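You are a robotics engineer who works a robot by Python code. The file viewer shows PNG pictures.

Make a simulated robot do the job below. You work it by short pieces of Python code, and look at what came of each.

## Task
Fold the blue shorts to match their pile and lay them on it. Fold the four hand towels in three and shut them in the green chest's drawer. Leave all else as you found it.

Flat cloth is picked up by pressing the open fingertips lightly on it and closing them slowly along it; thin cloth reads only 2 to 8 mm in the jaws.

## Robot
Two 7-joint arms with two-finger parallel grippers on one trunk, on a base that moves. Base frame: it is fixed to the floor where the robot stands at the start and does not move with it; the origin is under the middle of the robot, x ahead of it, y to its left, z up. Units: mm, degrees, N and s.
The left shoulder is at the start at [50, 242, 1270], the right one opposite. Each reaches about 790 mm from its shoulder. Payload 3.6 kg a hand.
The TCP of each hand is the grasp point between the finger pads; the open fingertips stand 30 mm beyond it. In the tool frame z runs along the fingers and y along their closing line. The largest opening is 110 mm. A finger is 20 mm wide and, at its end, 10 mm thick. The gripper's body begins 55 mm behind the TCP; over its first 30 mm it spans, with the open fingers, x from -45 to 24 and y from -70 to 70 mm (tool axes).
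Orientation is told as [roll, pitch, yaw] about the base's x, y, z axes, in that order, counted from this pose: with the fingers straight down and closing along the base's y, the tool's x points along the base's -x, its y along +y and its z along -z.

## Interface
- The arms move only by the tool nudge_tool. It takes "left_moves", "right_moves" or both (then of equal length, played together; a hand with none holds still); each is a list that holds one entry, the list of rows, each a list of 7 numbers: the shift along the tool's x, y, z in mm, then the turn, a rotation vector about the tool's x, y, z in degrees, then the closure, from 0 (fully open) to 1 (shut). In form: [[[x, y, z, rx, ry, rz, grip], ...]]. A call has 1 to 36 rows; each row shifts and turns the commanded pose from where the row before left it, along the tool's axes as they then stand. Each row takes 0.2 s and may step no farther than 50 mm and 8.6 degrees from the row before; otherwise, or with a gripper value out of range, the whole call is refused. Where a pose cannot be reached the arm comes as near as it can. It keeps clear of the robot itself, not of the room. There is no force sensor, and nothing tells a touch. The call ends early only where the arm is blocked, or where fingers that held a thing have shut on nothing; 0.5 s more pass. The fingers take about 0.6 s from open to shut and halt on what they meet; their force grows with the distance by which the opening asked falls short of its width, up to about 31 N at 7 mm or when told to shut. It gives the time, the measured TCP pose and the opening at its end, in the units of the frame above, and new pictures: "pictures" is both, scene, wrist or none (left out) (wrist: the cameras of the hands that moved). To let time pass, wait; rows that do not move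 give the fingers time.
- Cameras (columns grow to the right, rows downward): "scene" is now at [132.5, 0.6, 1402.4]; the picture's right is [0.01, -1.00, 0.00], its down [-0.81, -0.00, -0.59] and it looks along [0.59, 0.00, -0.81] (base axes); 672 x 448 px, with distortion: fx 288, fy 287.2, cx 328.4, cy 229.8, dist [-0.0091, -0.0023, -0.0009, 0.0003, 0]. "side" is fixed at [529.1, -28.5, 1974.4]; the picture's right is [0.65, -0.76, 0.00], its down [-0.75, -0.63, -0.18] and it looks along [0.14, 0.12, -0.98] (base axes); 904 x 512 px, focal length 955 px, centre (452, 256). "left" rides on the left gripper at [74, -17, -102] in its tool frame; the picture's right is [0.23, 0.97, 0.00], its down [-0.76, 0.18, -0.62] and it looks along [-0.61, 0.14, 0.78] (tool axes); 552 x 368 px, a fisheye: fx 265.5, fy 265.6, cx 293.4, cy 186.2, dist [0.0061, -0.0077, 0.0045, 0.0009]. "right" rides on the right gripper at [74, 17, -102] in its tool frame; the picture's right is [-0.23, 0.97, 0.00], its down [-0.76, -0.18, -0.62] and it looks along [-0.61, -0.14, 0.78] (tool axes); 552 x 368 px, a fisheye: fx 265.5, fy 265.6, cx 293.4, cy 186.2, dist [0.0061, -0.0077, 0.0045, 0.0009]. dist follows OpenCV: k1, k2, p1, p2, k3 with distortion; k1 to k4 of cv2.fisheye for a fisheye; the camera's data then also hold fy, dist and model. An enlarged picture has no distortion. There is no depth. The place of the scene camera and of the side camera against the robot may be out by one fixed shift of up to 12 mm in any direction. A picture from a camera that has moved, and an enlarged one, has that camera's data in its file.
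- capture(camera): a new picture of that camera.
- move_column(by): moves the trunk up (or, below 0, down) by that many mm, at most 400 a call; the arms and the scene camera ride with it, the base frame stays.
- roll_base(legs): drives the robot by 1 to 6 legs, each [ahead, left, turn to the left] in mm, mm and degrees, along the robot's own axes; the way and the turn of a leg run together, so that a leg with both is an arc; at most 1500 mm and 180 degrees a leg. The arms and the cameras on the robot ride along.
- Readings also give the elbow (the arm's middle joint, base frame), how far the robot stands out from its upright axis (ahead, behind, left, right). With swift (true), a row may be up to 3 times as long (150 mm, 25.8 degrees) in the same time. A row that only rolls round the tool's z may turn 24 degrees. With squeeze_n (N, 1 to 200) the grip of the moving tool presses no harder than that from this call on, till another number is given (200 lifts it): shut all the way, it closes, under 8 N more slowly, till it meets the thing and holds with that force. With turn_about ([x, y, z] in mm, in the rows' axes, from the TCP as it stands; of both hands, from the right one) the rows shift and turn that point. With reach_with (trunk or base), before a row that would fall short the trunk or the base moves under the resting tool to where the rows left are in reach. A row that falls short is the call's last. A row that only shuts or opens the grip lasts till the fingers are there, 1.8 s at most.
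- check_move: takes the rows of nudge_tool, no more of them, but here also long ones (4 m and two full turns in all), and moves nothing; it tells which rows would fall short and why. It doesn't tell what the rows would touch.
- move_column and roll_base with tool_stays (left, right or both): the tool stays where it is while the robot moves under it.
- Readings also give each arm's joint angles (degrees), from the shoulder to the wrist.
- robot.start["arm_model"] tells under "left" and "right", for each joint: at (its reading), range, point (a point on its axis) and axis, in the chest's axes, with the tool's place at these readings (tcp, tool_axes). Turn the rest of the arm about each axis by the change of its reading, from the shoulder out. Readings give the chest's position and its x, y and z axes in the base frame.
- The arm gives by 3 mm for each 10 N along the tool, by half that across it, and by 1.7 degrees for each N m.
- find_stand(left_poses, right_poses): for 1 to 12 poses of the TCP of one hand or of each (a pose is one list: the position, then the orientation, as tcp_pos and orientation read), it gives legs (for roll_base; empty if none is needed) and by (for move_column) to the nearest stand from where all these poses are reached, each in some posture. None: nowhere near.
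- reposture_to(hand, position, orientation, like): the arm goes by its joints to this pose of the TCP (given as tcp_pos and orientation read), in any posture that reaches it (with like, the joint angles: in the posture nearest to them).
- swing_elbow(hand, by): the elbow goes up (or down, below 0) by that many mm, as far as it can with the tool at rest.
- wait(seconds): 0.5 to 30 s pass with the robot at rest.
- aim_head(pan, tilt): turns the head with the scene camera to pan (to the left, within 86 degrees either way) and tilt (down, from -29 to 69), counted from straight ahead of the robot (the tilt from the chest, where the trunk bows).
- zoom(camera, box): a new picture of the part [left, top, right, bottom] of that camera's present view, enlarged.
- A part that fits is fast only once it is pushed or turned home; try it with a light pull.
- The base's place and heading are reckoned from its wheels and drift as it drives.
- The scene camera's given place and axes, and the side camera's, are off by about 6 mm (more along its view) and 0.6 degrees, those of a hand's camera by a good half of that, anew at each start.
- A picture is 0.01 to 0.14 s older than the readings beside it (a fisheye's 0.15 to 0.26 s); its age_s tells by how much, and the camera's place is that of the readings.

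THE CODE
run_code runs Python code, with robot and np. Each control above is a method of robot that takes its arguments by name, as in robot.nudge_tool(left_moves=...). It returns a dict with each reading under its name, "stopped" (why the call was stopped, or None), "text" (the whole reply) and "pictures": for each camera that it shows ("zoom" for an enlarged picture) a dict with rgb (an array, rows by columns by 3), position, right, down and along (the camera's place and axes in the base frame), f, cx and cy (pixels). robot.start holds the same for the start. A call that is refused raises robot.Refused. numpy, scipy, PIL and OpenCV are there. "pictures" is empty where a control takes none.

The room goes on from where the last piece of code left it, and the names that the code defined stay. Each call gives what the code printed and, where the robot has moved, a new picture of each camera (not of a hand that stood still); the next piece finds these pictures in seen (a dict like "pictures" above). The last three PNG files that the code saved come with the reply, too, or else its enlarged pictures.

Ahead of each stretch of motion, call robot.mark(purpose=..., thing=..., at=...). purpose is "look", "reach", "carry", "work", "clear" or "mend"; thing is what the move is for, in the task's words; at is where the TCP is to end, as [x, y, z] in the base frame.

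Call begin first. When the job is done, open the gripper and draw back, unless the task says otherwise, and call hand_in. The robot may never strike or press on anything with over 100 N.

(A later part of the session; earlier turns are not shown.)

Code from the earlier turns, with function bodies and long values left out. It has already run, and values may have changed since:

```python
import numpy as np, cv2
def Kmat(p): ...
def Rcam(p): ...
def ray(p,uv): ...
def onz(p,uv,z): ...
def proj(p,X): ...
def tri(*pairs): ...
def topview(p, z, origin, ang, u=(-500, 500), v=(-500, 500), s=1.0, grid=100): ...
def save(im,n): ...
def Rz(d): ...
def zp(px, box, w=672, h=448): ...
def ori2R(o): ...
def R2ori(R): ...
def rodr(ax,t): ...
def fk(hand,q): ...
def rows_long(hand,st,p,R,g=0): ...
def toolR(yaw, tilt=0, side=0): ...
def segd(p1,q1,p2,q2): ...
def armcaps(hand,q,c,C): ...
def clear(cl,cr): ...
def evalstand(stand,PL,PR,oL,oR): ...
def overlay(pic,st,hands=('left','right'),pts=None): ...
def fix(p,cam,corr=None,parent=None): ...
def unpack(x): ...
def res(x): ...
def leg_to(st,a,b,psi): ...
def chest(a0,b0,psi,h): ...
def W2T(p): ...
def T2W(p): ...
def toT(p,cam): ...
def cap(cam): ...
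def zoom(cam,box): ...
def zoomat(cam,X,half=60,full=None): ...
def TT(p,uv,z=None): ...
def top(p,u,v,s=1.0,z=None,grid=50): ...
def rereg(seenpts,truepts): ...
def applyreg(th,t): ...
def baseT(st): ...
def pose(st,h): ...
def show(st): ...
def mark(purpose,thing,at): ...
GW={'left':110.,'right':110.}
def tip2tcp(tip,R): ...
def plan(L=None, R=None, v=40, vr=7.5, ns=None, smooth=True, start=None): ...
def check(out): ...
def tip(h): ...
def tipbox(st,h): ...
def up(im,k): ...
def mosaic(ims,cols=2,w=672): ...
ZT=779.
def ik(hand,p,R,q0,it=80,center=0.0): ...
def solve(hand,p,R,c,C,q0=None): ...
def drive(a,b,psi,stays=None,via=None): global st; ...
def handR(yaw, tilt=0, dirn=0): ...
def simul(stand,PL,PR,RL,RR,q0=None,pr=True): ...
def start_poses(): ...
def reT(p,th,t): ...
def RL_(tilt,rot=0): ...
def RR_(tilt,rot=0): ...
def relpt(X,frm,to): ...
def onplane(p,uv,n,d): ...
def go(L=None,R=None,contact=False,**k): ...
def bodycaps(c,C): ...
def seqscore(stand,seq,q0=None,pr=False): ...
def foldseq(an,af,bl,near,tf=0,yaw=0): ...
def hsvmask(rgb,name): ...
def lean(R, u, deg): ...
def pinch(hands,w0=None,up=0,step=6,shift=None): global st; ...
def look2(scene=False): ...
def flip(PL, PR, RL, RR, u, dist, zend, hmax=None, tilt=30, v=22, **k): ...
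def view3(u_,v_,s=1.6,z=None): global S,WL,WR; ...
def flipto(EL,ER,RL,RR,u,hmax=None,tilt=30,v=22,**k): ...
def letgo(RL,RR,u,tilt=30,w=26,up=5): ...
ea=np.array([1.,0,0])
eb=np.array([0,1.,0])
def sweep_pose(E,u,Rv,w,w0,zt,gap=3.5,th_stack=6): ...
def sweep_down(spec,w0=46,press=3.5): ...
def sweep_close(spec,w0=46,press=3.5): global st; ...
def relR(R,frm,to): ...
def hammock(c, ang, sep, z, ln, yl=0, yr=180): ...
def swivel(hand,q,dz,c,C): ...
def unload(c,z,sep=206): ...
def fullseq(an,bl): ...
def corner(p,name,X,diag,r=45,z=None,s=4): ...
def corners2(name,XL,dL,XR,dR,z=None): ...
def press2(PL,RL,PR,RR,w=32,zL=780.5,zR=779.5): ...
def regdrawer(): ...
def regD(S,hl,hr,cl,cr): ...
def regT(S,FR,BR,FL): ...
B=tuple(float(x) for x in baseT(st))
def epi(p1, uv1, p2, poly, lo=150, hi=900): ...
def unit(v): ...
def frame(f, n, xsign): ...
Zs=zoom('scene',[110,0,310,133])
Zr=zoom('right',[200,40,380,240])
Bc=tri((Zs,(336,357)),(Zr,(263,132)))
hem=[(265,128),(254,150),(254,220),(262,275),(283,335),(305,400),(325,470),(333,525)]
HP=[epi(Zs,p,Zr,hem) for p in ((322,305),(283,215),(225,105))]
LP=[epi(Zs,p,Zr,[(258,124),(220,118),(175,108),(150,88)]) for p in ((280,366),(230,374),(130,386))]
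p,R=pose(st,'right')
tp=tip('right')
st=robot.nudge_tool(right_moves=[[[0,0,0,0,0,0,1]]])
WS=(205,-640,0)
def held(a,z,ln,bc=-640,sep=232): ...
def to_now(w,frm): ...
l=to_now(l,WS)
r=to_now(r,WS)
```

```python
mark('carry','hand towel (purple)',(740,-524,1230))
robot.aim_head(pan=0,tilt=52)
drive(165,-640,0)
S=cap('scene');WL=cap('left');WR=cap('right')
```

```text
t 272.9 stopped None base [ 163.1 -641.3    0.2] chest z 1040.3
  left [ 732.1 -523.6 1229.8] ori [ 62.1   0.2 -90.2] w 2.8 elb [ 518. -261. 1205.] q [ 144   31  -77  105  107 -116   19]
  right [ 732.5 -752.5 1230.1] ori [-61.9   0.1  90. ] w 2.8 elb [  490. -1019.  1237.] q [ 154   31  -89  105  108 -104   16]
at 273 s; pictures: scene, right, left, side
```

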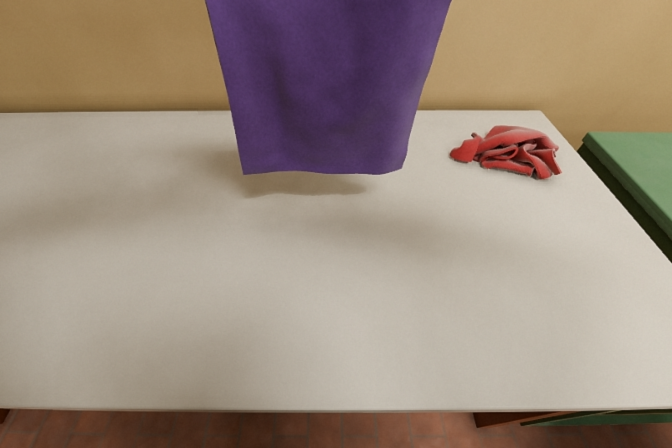

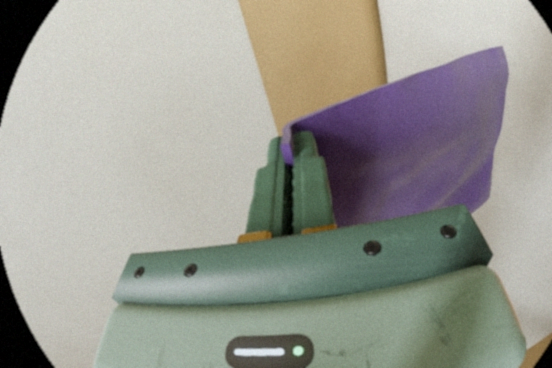

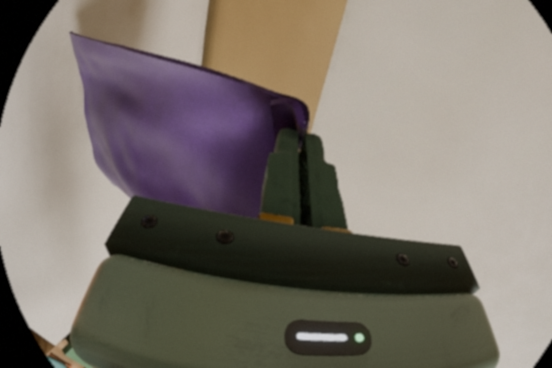

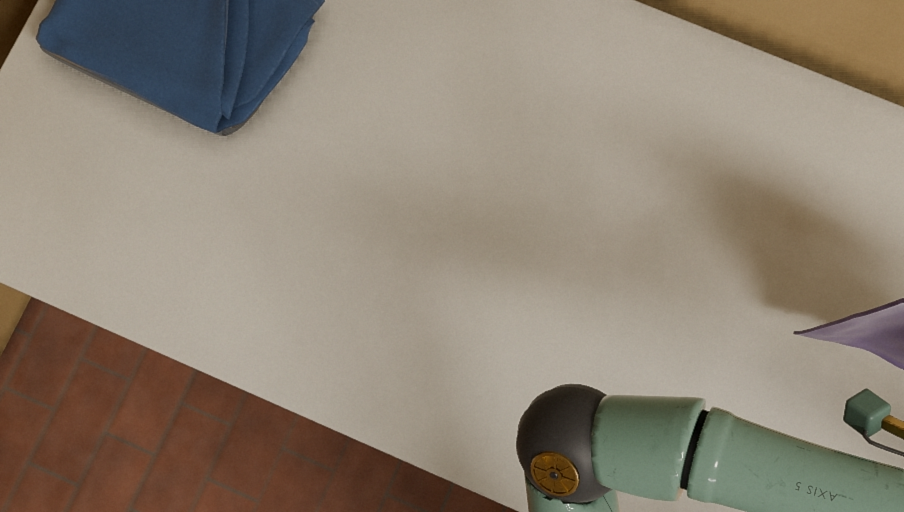

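```python
show(st)
S=cap('scene'); save(S['rgb'],'s.png') if False else None
```

```text
t 272.9 stopped None base [ 163.1 -641.3    0.2] chest z 1040.3
  left [ 732.1 -523.6 1229.8] ori [ 62.1   0.2 -90.2] w 2.8 elb [ 518. -261. 1205.] q [ 144   31  -77  105  107 -116   19]
  right [ 732.5 -752.5 1230.1] ori [-61.9   0.1  90. ] w 2.8 elb [  490. -1019.  1237.] q [ 154   31  -89  105  108 -104   16]
at 277 s; pictures: none, as the robot has not moved
```

```python
S=cap('scene');WL=cap('left');WR=cap('right')
save(up(S['rgb'],2),'s.png');save(np.hstack([WL['rgb'],WR['rgb']]),'w.png')
print(S['position'])
```

```text
[ 397.3 -631.6 1179.7]
at 277 s; pictures: s.png, w.png
```

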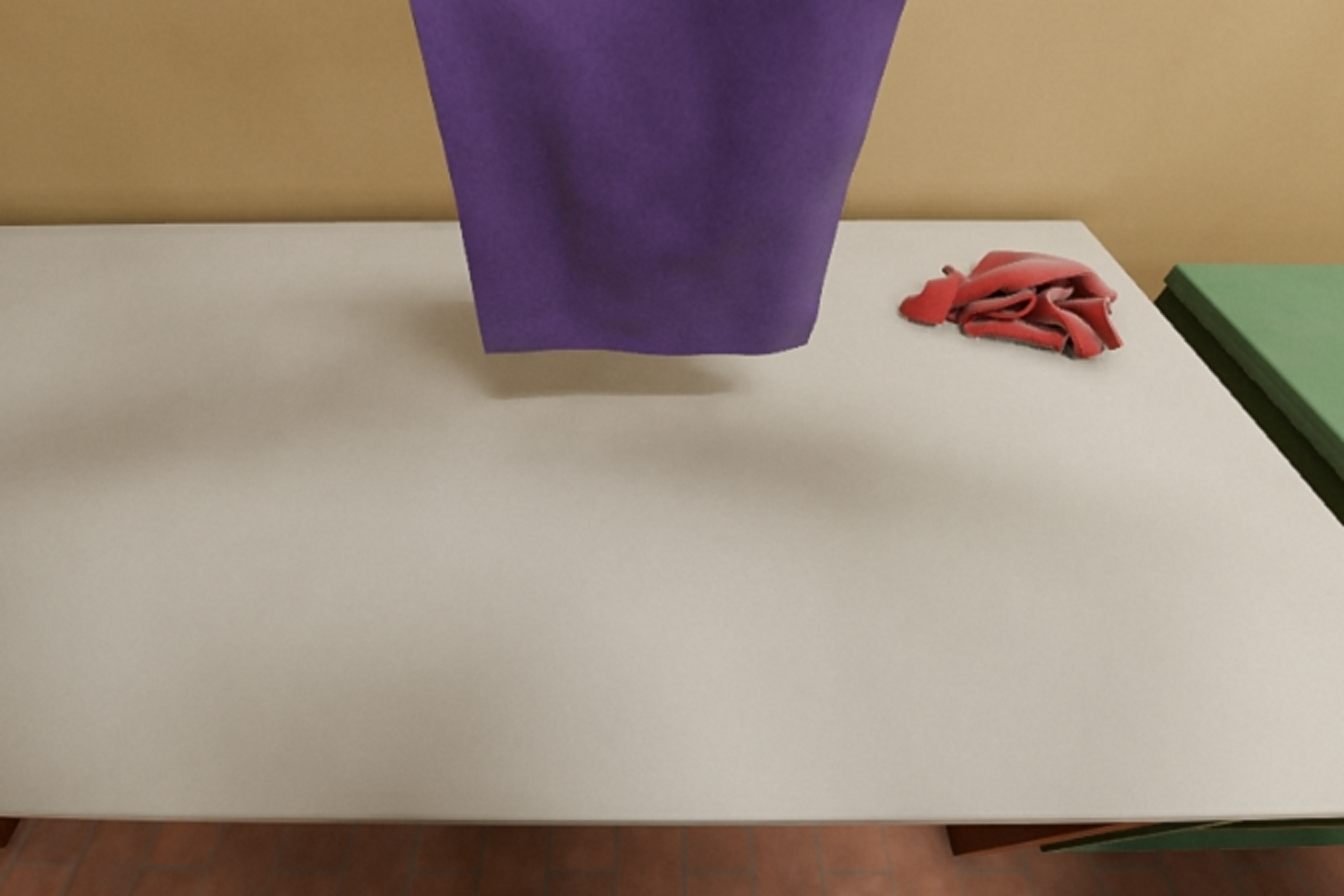

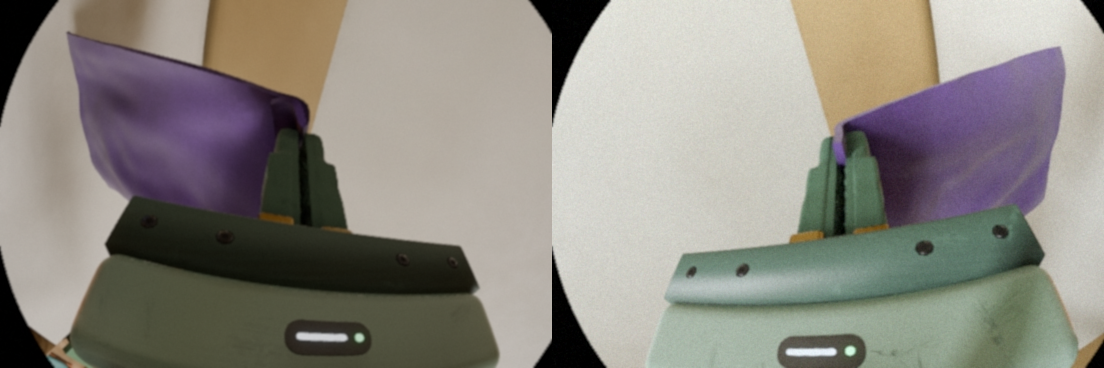

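```python
print(TT(S,[(541,111),(10,409),(336,411),(660,408),(10,113),(220,111)],ZT+1))
print(tip('left'),tip('right'))
```

```text
[[ 1111.5 -1185.8   780. ]
 [  431.8  -249.3   780. ]
 [  436.6  -640.8   780. ]
 [  438.8 -1031.6   780. ]
 [ 1093.5   214.    780. ]
 [ 1101.4  -343.9   780. ]]
[ 758.6 -523.7 1215.8] [ 759.  -752.5 1216. ]
at 277 s; pictures: none, as the robot has not moved
```

```python
P=TT(S,[(541,111),(10,409),(336,411),(660,408)],ZT+1)
th=-0.6;Q=(Rz(th)@P.T).T;t=np.array([(447-Q[1:,0].mean())*0.6+0.4*(1121-Q[0,0]),-1188-Q[0,1],0]);applyreg(th,t);print(Q+t)
S=cap('scene');show(st);print(tip('left'),tip('right'),baseT(st))
BC=-640
path=[(830,1195,60),(890,1150,56),(860,1128,52),(800,1075,42),(730,1005,28),(660,935,13),(597,870,0),(630,862,-10),(668,835,-22),(692,800,-30)]
seq=[]
for a,z,ln in path:
    (PL,RL),(PR,RR)=held(a,z,ln,BC,230);seq.append((np.array(PL,float),RL,np.array(PR,float),RR))
B=baseT(st);print(seqscore((B[0],B[1],B[2],-230),seq,pr=True))
# where does the towel's lower edge hang
print(tri((S,(243,176)),(cap('left'),(92,165))))
```

```text
[[ 1118.6 -1188.    780. ]
 [  448.7  -244.5   780. ]
 [  449.5  -636.    780. ]
 [  447.6 -1026.7   780. ]]
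t 272.9 stopped None base [ 176.  -633.6   -0.4] chest z 1040.3
  left [ 746.2 -521.9 1229.8] ori [ 62.1   0.2 -90.8] w 2.8 elb [ 535. -257. 1205.] q [ 144   31  -77  105  107 -116   19]
  right [ 744.2 -750.8 1230.1] ori [-61.9   0.1  89.4] w 2.8 elb [  499. -1015.  1237.] q [ 154   31  -89  105  108 -104   16]
[ 772.7 -522.2 1215.8] [ 770.7 -751.1 1216. ] (np.float64(176.00863121108307), np.float64(-633.6081861437574), np.float64(-0.42043424578038113))
0 130 153 [ 136   27  -76   95   98 -111   10] [146  29 -89  95 100 -98   7] [ 559. -276. 1181.] [  528. -1005.  1213.]
0 130 153 [ 129   24  -76   84   91 -104    1] [138  25 -89  84  95 -92  -2] [ 581. -295. 1150.] [ 557. -986. 1184.]
0 130 153 [ 129   26  -77   91   97 -108    7] [139  28 -90  91 100 -96   4] [ 576. -282. 1150.] [ 550. -998. 1185.]
0 130 146 [ 130   30  -81  102  111 -114   18] [ 140   32  -93  102  111 -101   12] [ 567. -263. 1151.] [  540. -1016.  1186.]
0 130 117 [ 130   33  -85  112  125 -115   27] [ 140   34  -96  112  123 -102   19] [ 562. -248. 1146.] [  536. -1029.  1180.]
0 130 104 [ 127   35  -89  120  133 -112   32] [ 137   35 -100  120  132 -100   24] [ 564. -240. 1127.] [  541. -1036.  1163.]
0 130 104 [ 120   36  -92  126  135 -107   35] [ 130   36 -103  126  134  -96   26] [ 572. -237. 1093.] [  553. -1038.  1133.]
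0 130 104 [ 117   33  -93  111  144 -111   24] [ 126   33 -104  111  144 -101   15] [ 581. -249. 1079.] [  567. -1024.  1117.]
0 130 104 [ 112   27  -96   91  153 -118   14] [ 120   26 -106   91  155 -109    5] [ 598. -280. 1056.] [ 590. -991. 1089.]
0 130 104 [ 107   21  -98   74  159 -124    7] [ 113   20 -108   74  162 -117   -1] [ 609. -313. 1030.] [ 605. -957. 1056.]
(0, 130, 104, 2, 1030)
(array([ 677.9, -566.7, 1008.9]), [57.0, 57.0])
at 277 s; pictures: none, as the robot has not moved
```

```python
BC=-637
path=[(850,1190,59),(892,1153,56),(866,1133,52),(805,1080,42),(732,1008,28),(660,937,13),(600,874,0)]
H=[held(a,z,ln,BC,230) for a,z,ln in path]
mark('work','purple hand towel',(600,BC,900))
go(L=[(np.array(l[0],float),l[1],0) for l,r in H],R=[(np.array(r[0],float),r[1],0) for l,r in H],v=[20,14,12,20,22,22,18])
S=cap('scene');WL=cap('left');WR=cap('right')
save(up(S['rgb'],2),'s.png');save(top(S,(520,940),(-850,-430),2),'t.png')
```

```text
31 rows; err {'left': array([ 0.3, -0.9,  0.8]), 'right': array([0.7, 1.5, 0.2])} tips {'left': array([ 600.5, -523.1,  874.8]), 'right': array([ 600.9, -750.4,  874.2])}
t 283.7 stopped None base [ 176.  -633.5   -0.4] chest z 1040.3
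  left [ 600.3 -522.9  904.8] ori [  0.4  -0.5 -89.9] w 2.8 elb [ 571. -233. 1102.] q [ 123   36  -93  127  136 -105   33]
  right [ 600.7 -750.5  904.2] ori [-0.5 -0.3 90.2] w 2.8 elb [  555. -1035.  1134.] q [ 131   35 -102  126  135  -96   26]
at 284 s; pictures: scene, right, left, side, s.png, t.png
```

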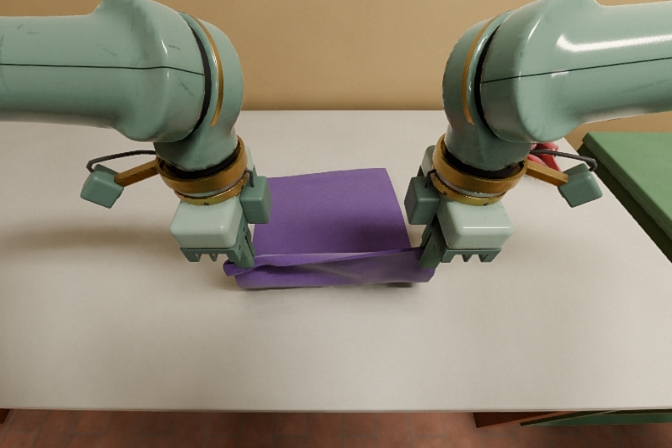

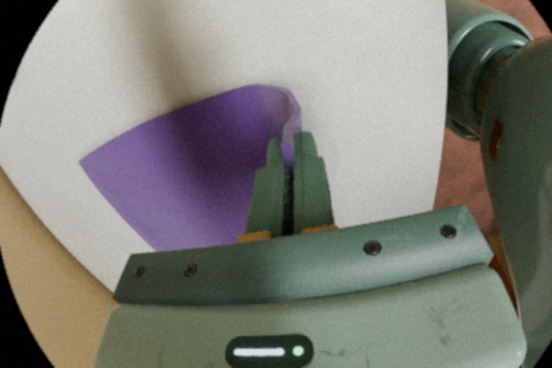

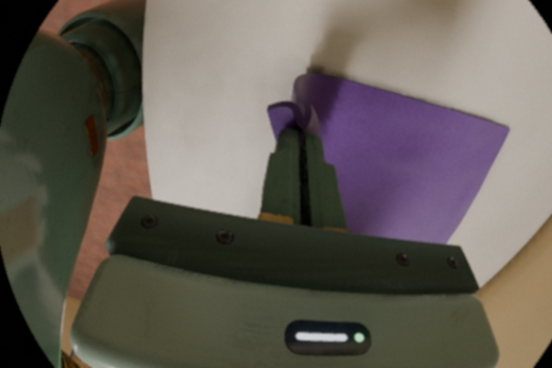

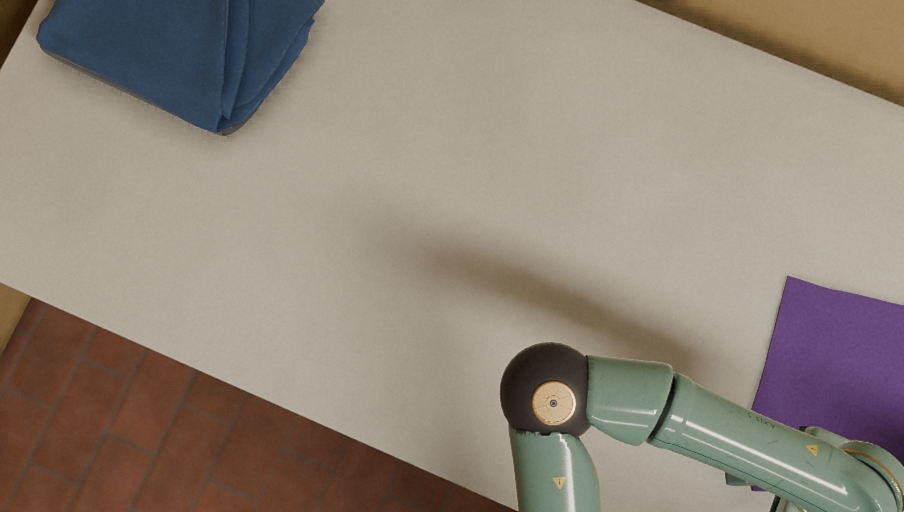

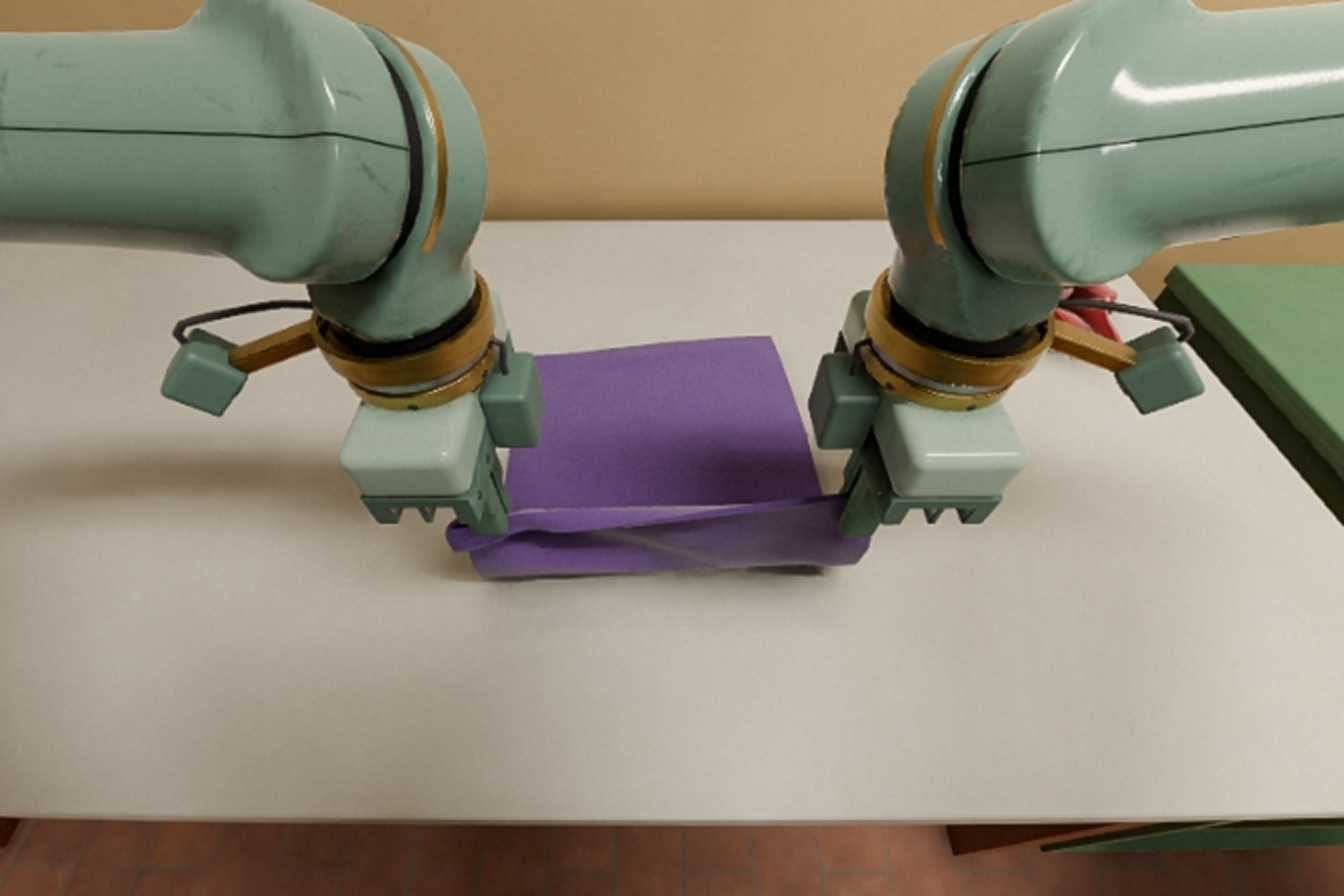

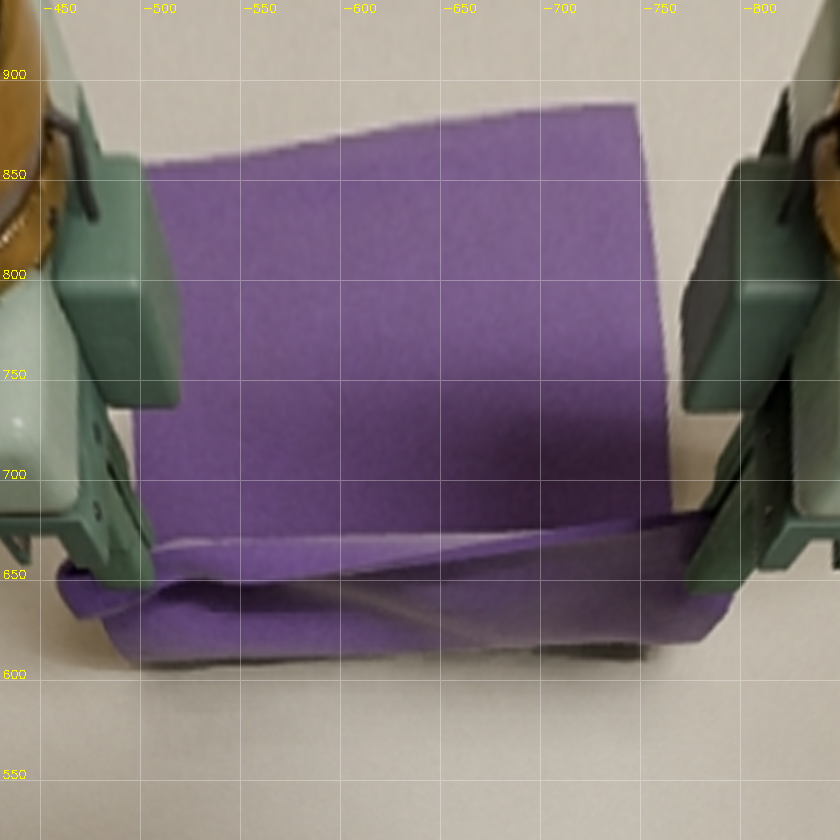

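```python
show(st)
view3((540,940),(-830,-430),1.5,z=ZT+3)
cl,il=corner(WL,'purple',(857,-485),(1,1));cr,ir=corner(WR,'purple',(888,-748),(1,-1));print(cl,cr,np.linalg.norm(cl-cr))
ZL=zoom('left',[230,40,400,153]);ZR=zoom('right',[200,60,370,173]);ZS=zoom('scene',[200,200,460,330])
save(mosaic([ZL['rgb'],ZR['rgb'],ZS['rgb']]),'b.png')
```

```text
t 283.7 stopped None base [ 176.  -633.5   -0.4] chest z 1040.3
  left [ 600.3 -522.9  904.8] ori [  0.4  -0.5 -89.9] w 2.8 elb [ 571. -233. 1102.] q [ 123   36  -93  127  136 -105   33]
  right [ 600.7 -750.5  904.2] ori [-0.5 -0.3 90.2] w 2.8 elb [  555. -1035.  1134.] q [ 131   35 -102  126  135  -96   26]
[ 843.  -484.5] [ 885.8 -751.2] 270.1538913286277
at 284 s; pictures: a.png, b.png
```

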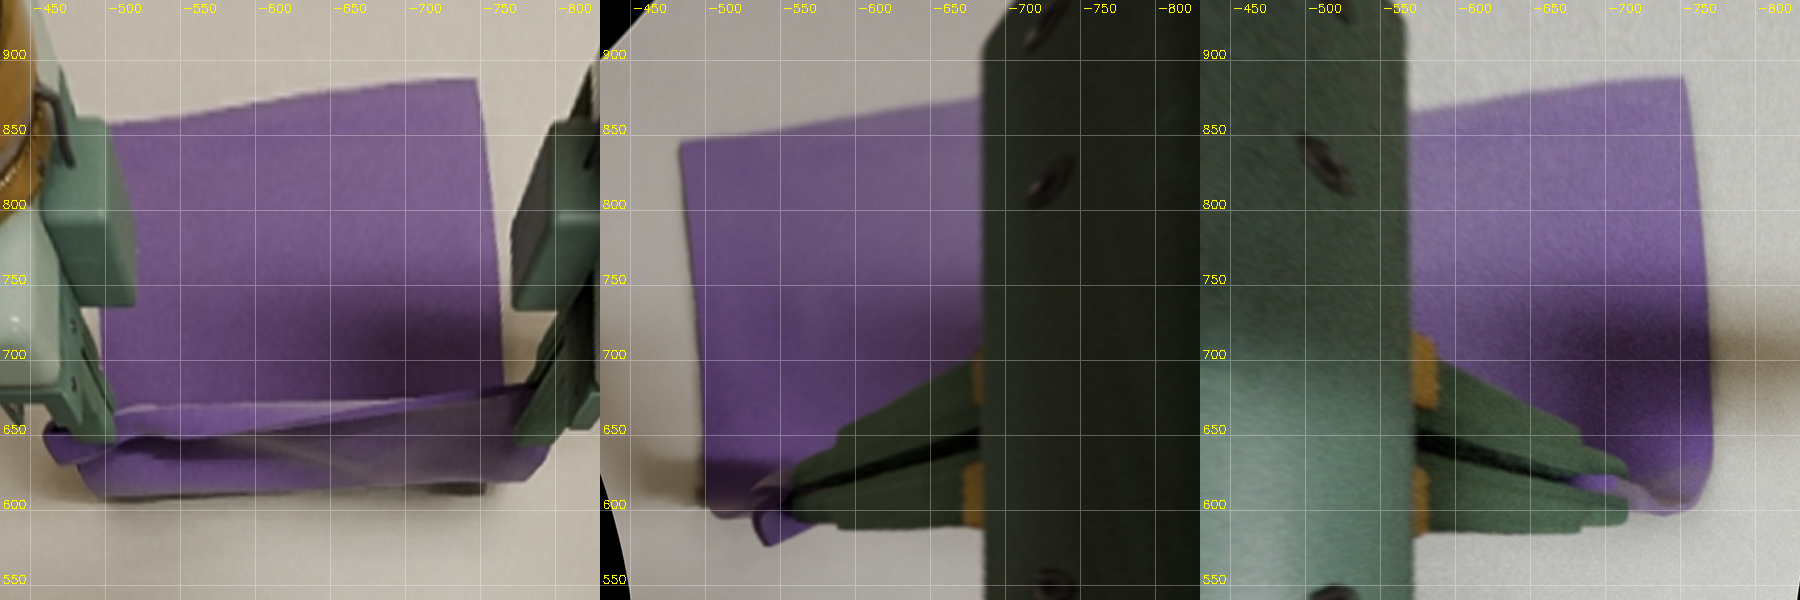

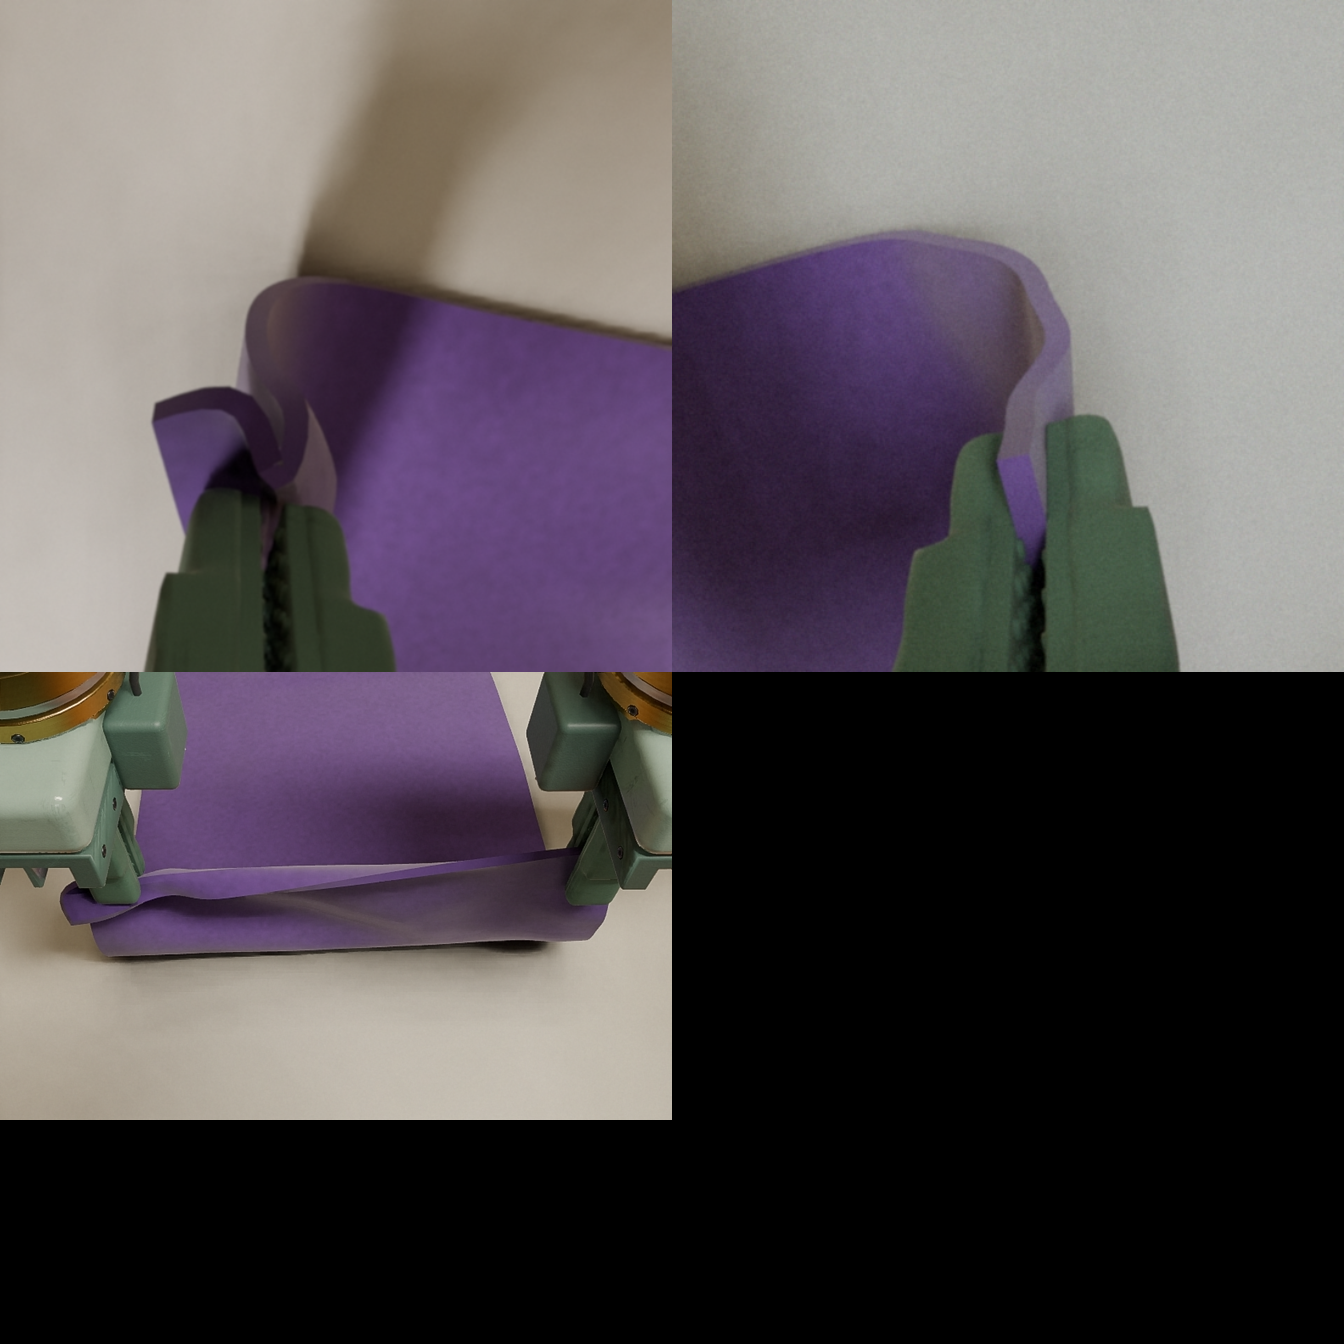

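```python
u=Rz(5)@ea;vv=Rz(5)@eb
RL=toolR(-85);RR=toolR(95)
WLp=[((590,-524,858),lean(toolR(-89),-u,1),0),((604,-523,846),lean(toolR(-88),-u,10),0),((628,-522,824),lean(toolR(-86),-u,22),0),((642,-521,799),lean(RL,-u,30),0)]
WRp=[((622,-751,881),lean(toolR(91),-u,3),0),((668,-749,872),lean(toolR(92),-u,12),0),((706,-746,840),lean(toolR(94),-u,22),0),((725,-745,799),lean(RR,-u,30),0)]
f=lambda W:[(np.array(p,float),R,w) for p,R,w in W]
mark('work','purple hand towel',(642,-521,829))
go(L=f(WLp),R=f(WRp),v=[12,18,18,16])
look2(True);view3((540,940),(-830,-430),1.5,z=ZT+6)
ZL=zoom('left',[210,70,400,197]);ZR=zoom('right',[200,70,390,197]);ZS=zoom('scene',[200,150,460,323]);save(mosaic([ZL['rgb'],ZR['rgb'],ZS['rgb']]),'b.png')
```

```text
11 rows; err {'left': array([ 0.4, -2.1,  0.7]), 'right': array([-3.8,  2.3, -1.4])} tips {'left': array([ 642.5, -523.3,  799.7]), 'right': array([ 720.9, -742.5,  797.8])}
t 287.1 stopped None base [ 176.  -633.5   -0.4] chest z 1040.9
  left [ 657.3 -521.8  825.7] ori [-29.8  -0.2 -84.6] w 2.5 elb [ 598. -270. 1035.] q [ 109   29  -99   92  155 -113   14]
  right [ 736.2 -741.4  823.6] ori [30.7 -0.4 94.9] w 2.8 elb [ 615. -919. 1034.] q [ 109   13 -102   60  164 -129   -2]
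at 287 s; pictures: scene, right, left, side, a.png, b.png
```

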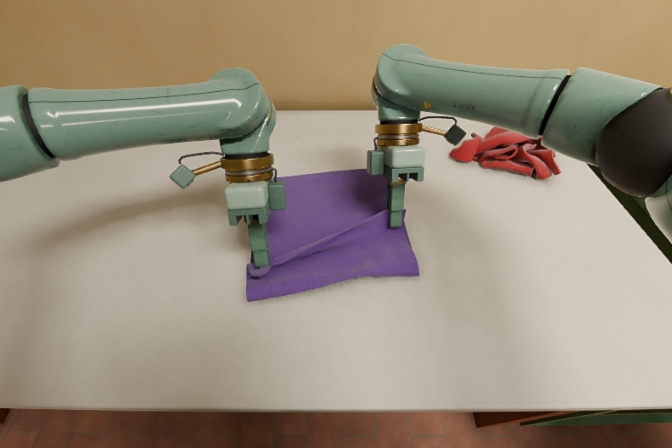

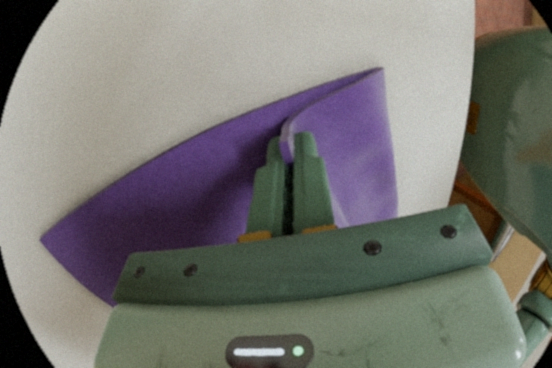

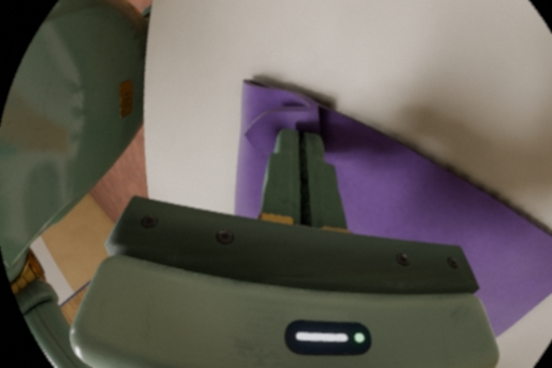

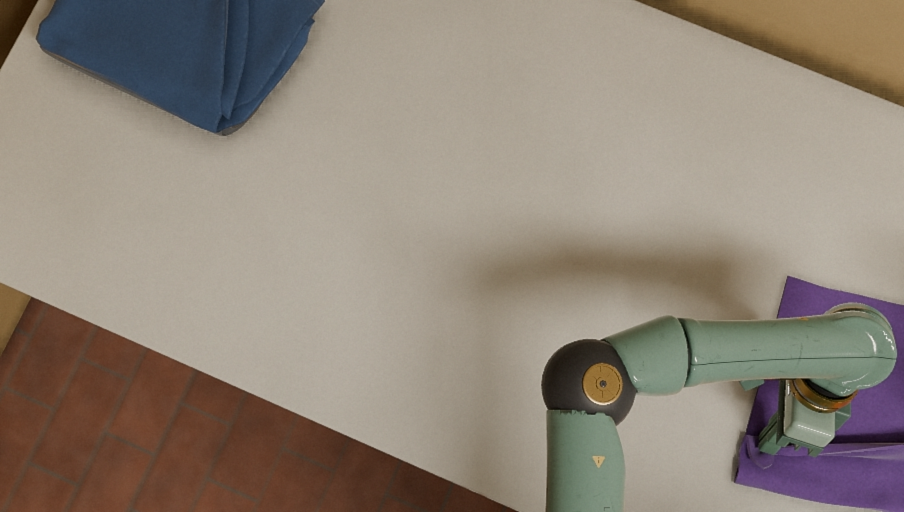

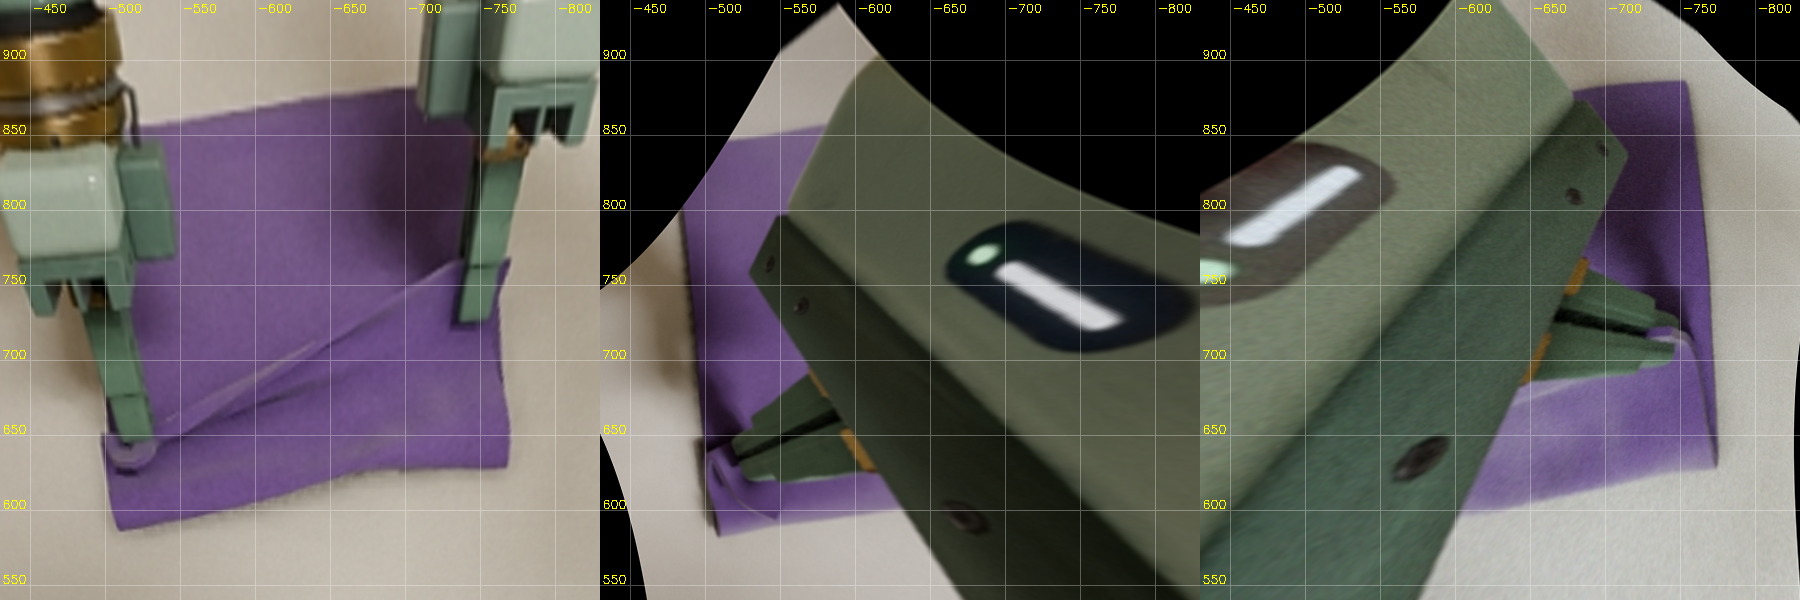

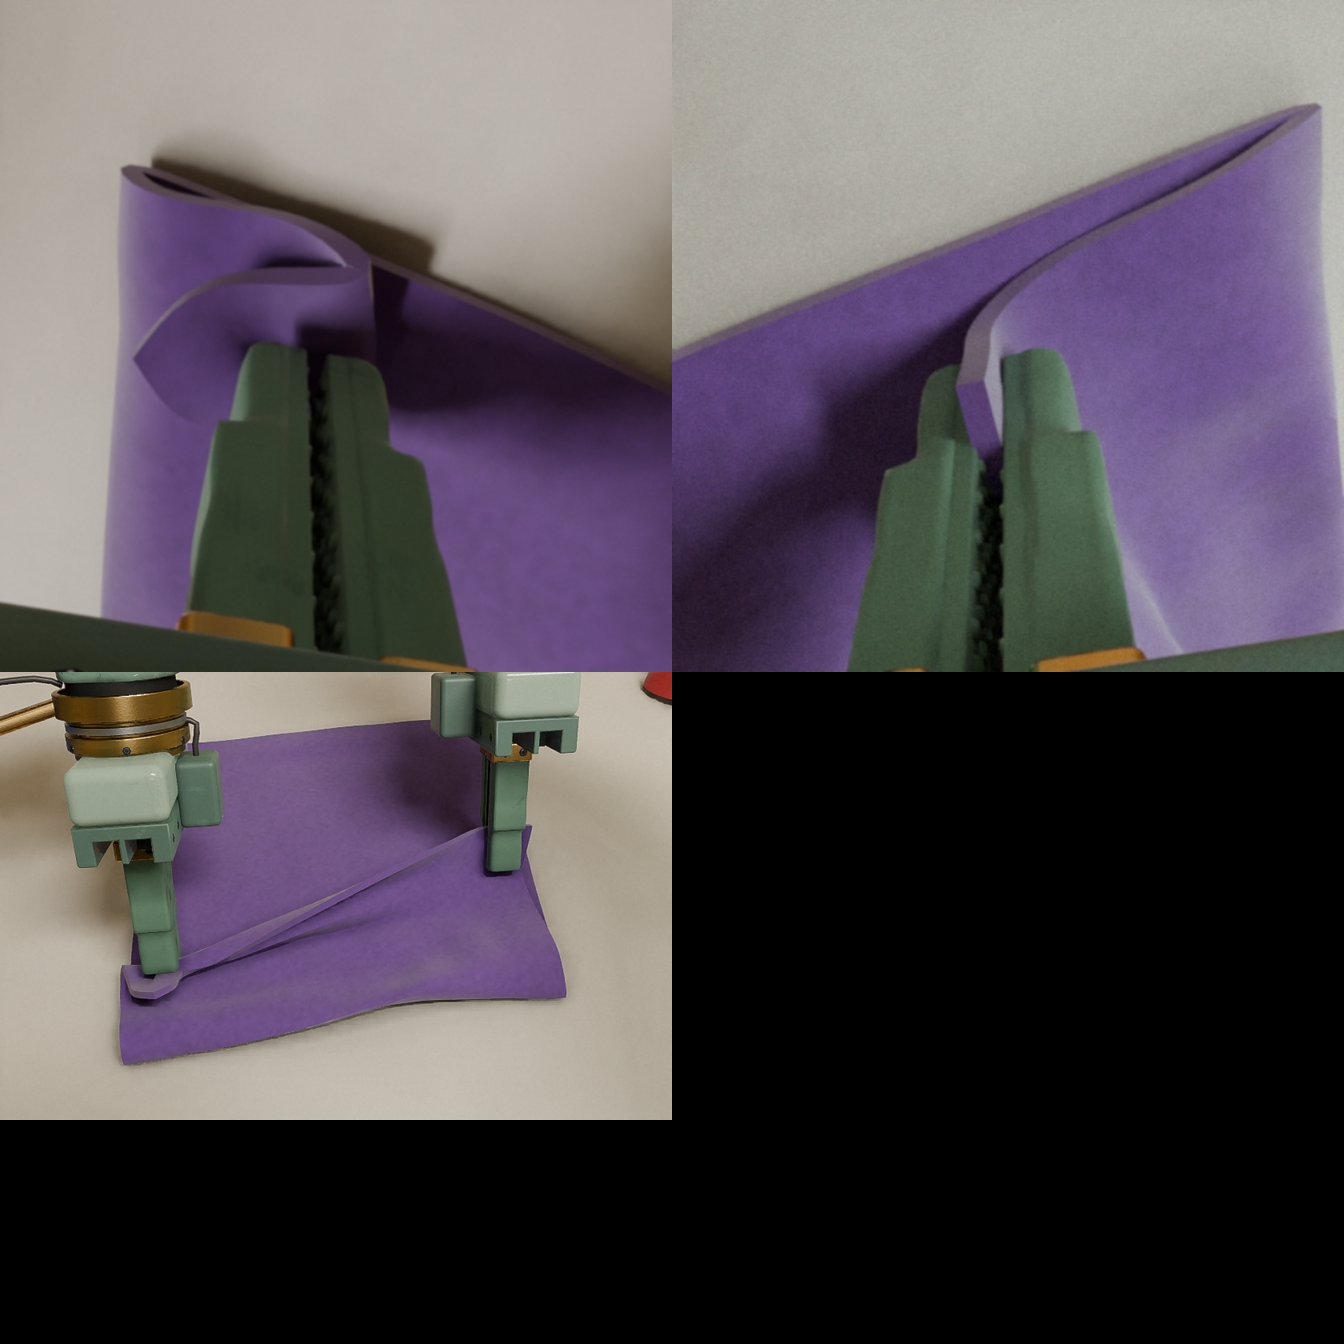

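```python
u=Rz(6)@ea;vv=Rz(6)@eb
RL=toolR(-84);RR=toolR(96)
PL=tip('left');PR=tip('right')
FL=np.array([843,-484.5,0])-19.5*u-19.5*vv;FR=np.array([886,-751,0])-19.5*u+19.5*vv
Wl=[(PL+u*8+[0,0,1],lean(RL,-u,24),22),(PL+u*60+[0,0,1],lean(RL,-u,10),26),(PL+u*110+[0,0,22],lean(RL,-u,4),32),(np.r_[FL[:2],817],RL,32)]
Wr=[(PR+u*8+[0,0,3],lean(RR,-u,26),26),(PR+u*45+[0,0,7],lean(RR,-u,16),30),(PR+u*85+[0,0,22],lean(RR,-u,6),32),(np.r_[FR[:2],817],RR,32)]
mark('clear','purple hand towel',(*FL[:2],847))
go(L=Wl,R=Wr,v=[6,13,25,22],ns=[2,0,0,0])
view3((540,940),(-830,-430),1.5,z=ZT+6)
ZS=zoom('scene',[200,150,460,323]);save(ZS['rgb'],'b.png')
```

```text
13 rows; err {'left': array([-1.1,  2.1, -3.5]), 'right': array([ 2. , -4.1, -0.4])} tips {'left': array([ 824.2, -503.5,  813.5]), 'right': array([ 866.6, -738.1,  816.6])}
t 290.2 stopped None base [ 176.  -633.5   -0.4] chest z 1040.9
  left [ 824.6 -503.9  843.5] ori [ -0.6   0.8 -84.4] w 33.2 elb [ 612. -311. 1039.] q [ 109   21  -92   68  126 -109   -1]
  right [ 866.6 -737.7  846.6] ori [ 0.   0.8 95.9] w 32.2 elb [ 618. -885. 1036.] q [ 108    6  -90   44  125 -110  -23]
at 290 s; pictures: scene, right, left, side, a.png, b.png
```

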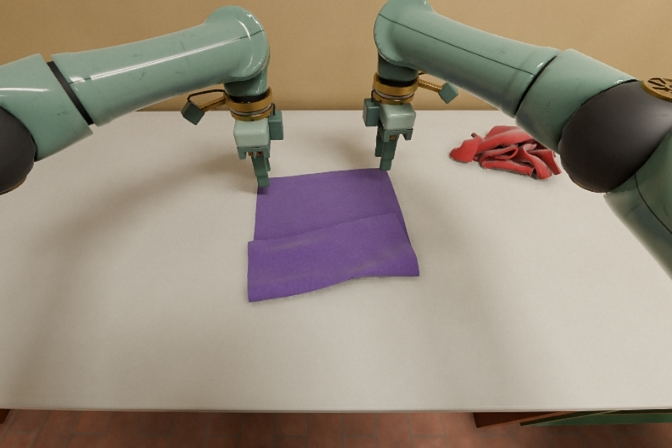

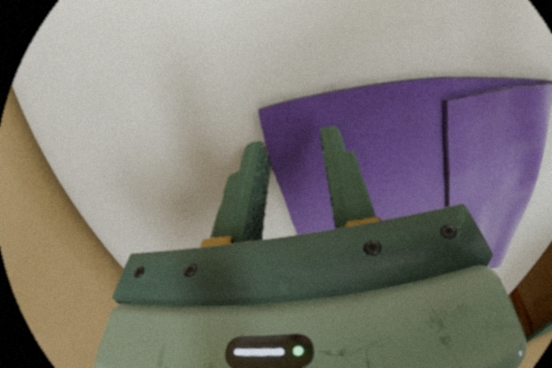

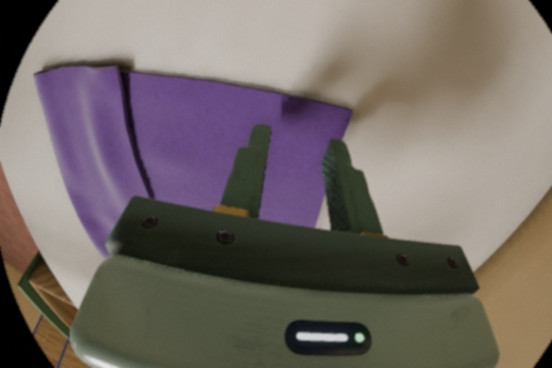

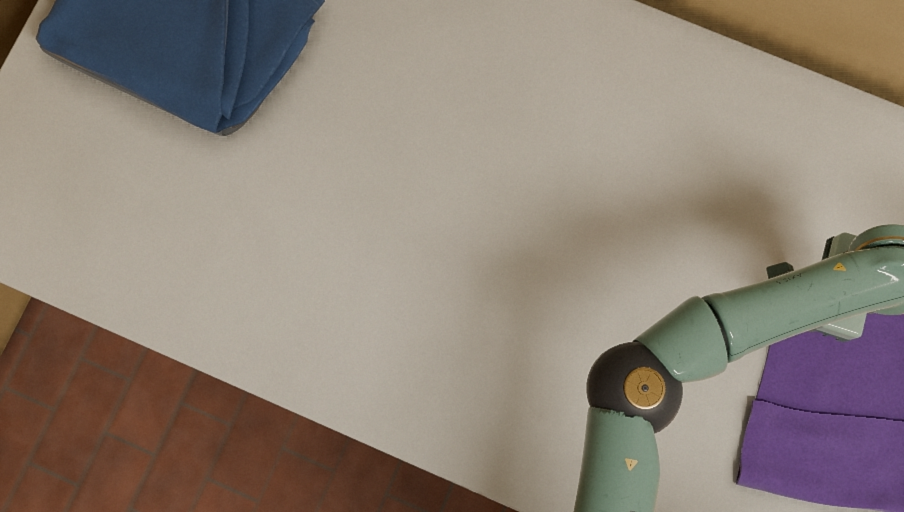

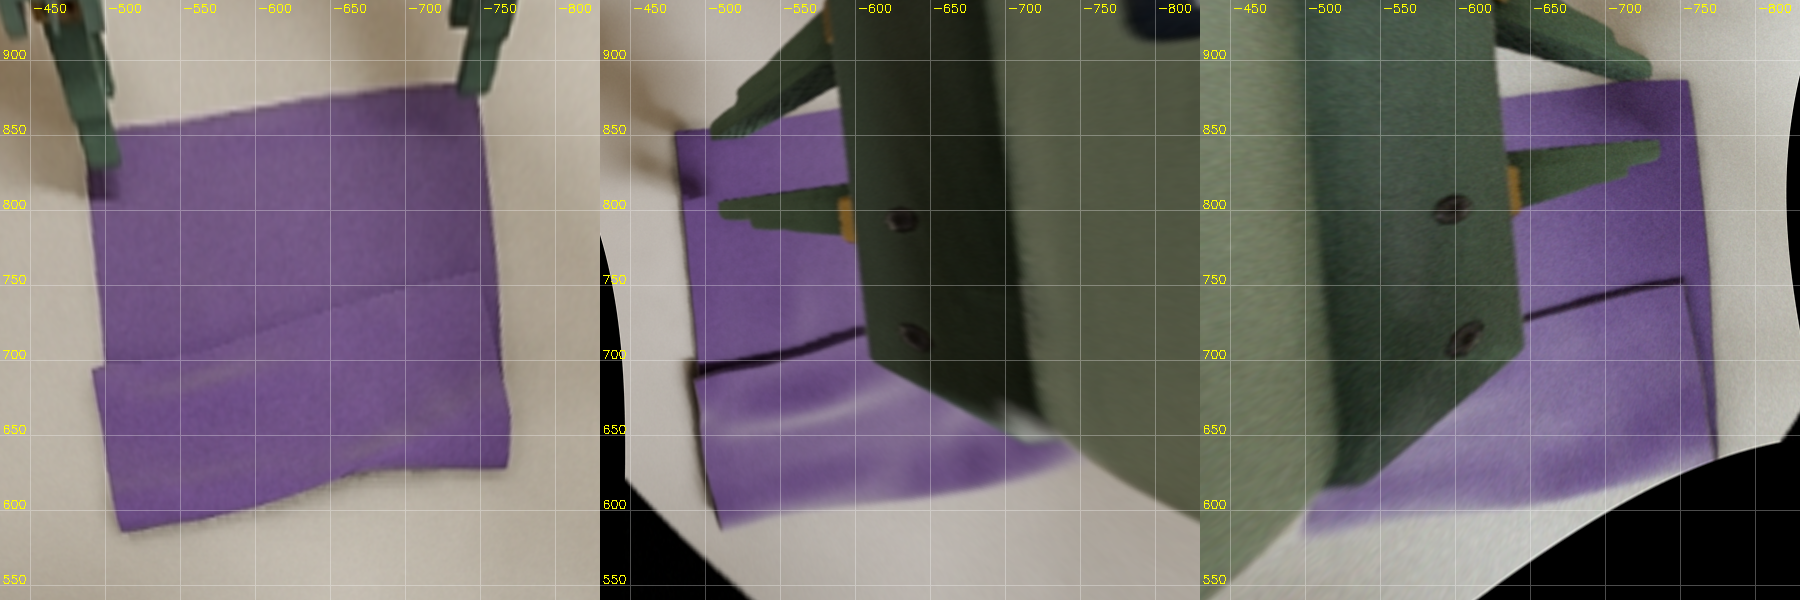

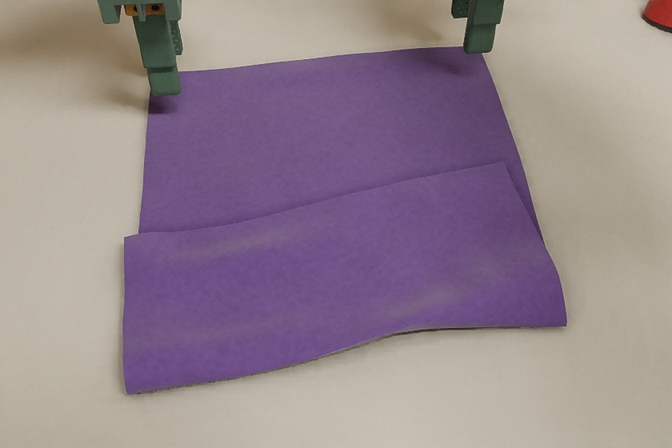

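```python
cl,cr=corners2('purple',(850,-483),(1,1),(886,-753),(1,-1))
u=-(Rz(6)@ea);vv=Rz(6)@eb
PL=(np.r_[cl,0]+19.5*u-19.5*vv)[:2];PR=(np.r_[cr,0]+19.5*u+19.5*vv)[:2];print(PL,PR)
mark('reach','purple hand towel',(*PL,811))
press2(PL,RL,PR,RR)
mark('work','purple hand towel',(*PL,811))
pinch(['left','right'],shift=u*12,step=5)
look2()
```

```text
corners [ 853.2 -481.8] [ 886.8 -753.5]
[ 835.9 -503.2] [ 865.3 -736.1]
4 rows; err {'left': array([ 0.8, -0.6,  2.4]), 'right': array([0.3, 0.4, 3.9])} tips {'left': array([ 836.8, -503.9,  782.9]), 'right': array([ 865.7, -735.7,  783.4])}
t 291.8 stopped None base [ 176.  -633.5   -0.4] chest z 1041.2
  left [ 836.7 -503.8  812.9] ori [  0.1  -0.2 -84.2] w 32.2 elb [ 613. -319. 1018.] q [ 105   19  -91   64  121 -105   -6]
  right [ 865.6 -735.7  813.4] ori [-0.1  0.  95.9] w 32.5 elb [ 617. -884. 1017.] q [ 104    6  -89   44  121 -106  -26]
press {'left': array([-0.7,  0.1, -2.2]), 'right': array([-0.6, -0.3, -3.9])} w {'left': 8.7, 'right': 7.1} tips {'left': array([ 824.8, -504.7,  782.7]), 'right': array([ 854.3, -736.9,  783.4])} None
at 293 s; pictures: scene, right, left, side, a.png
```

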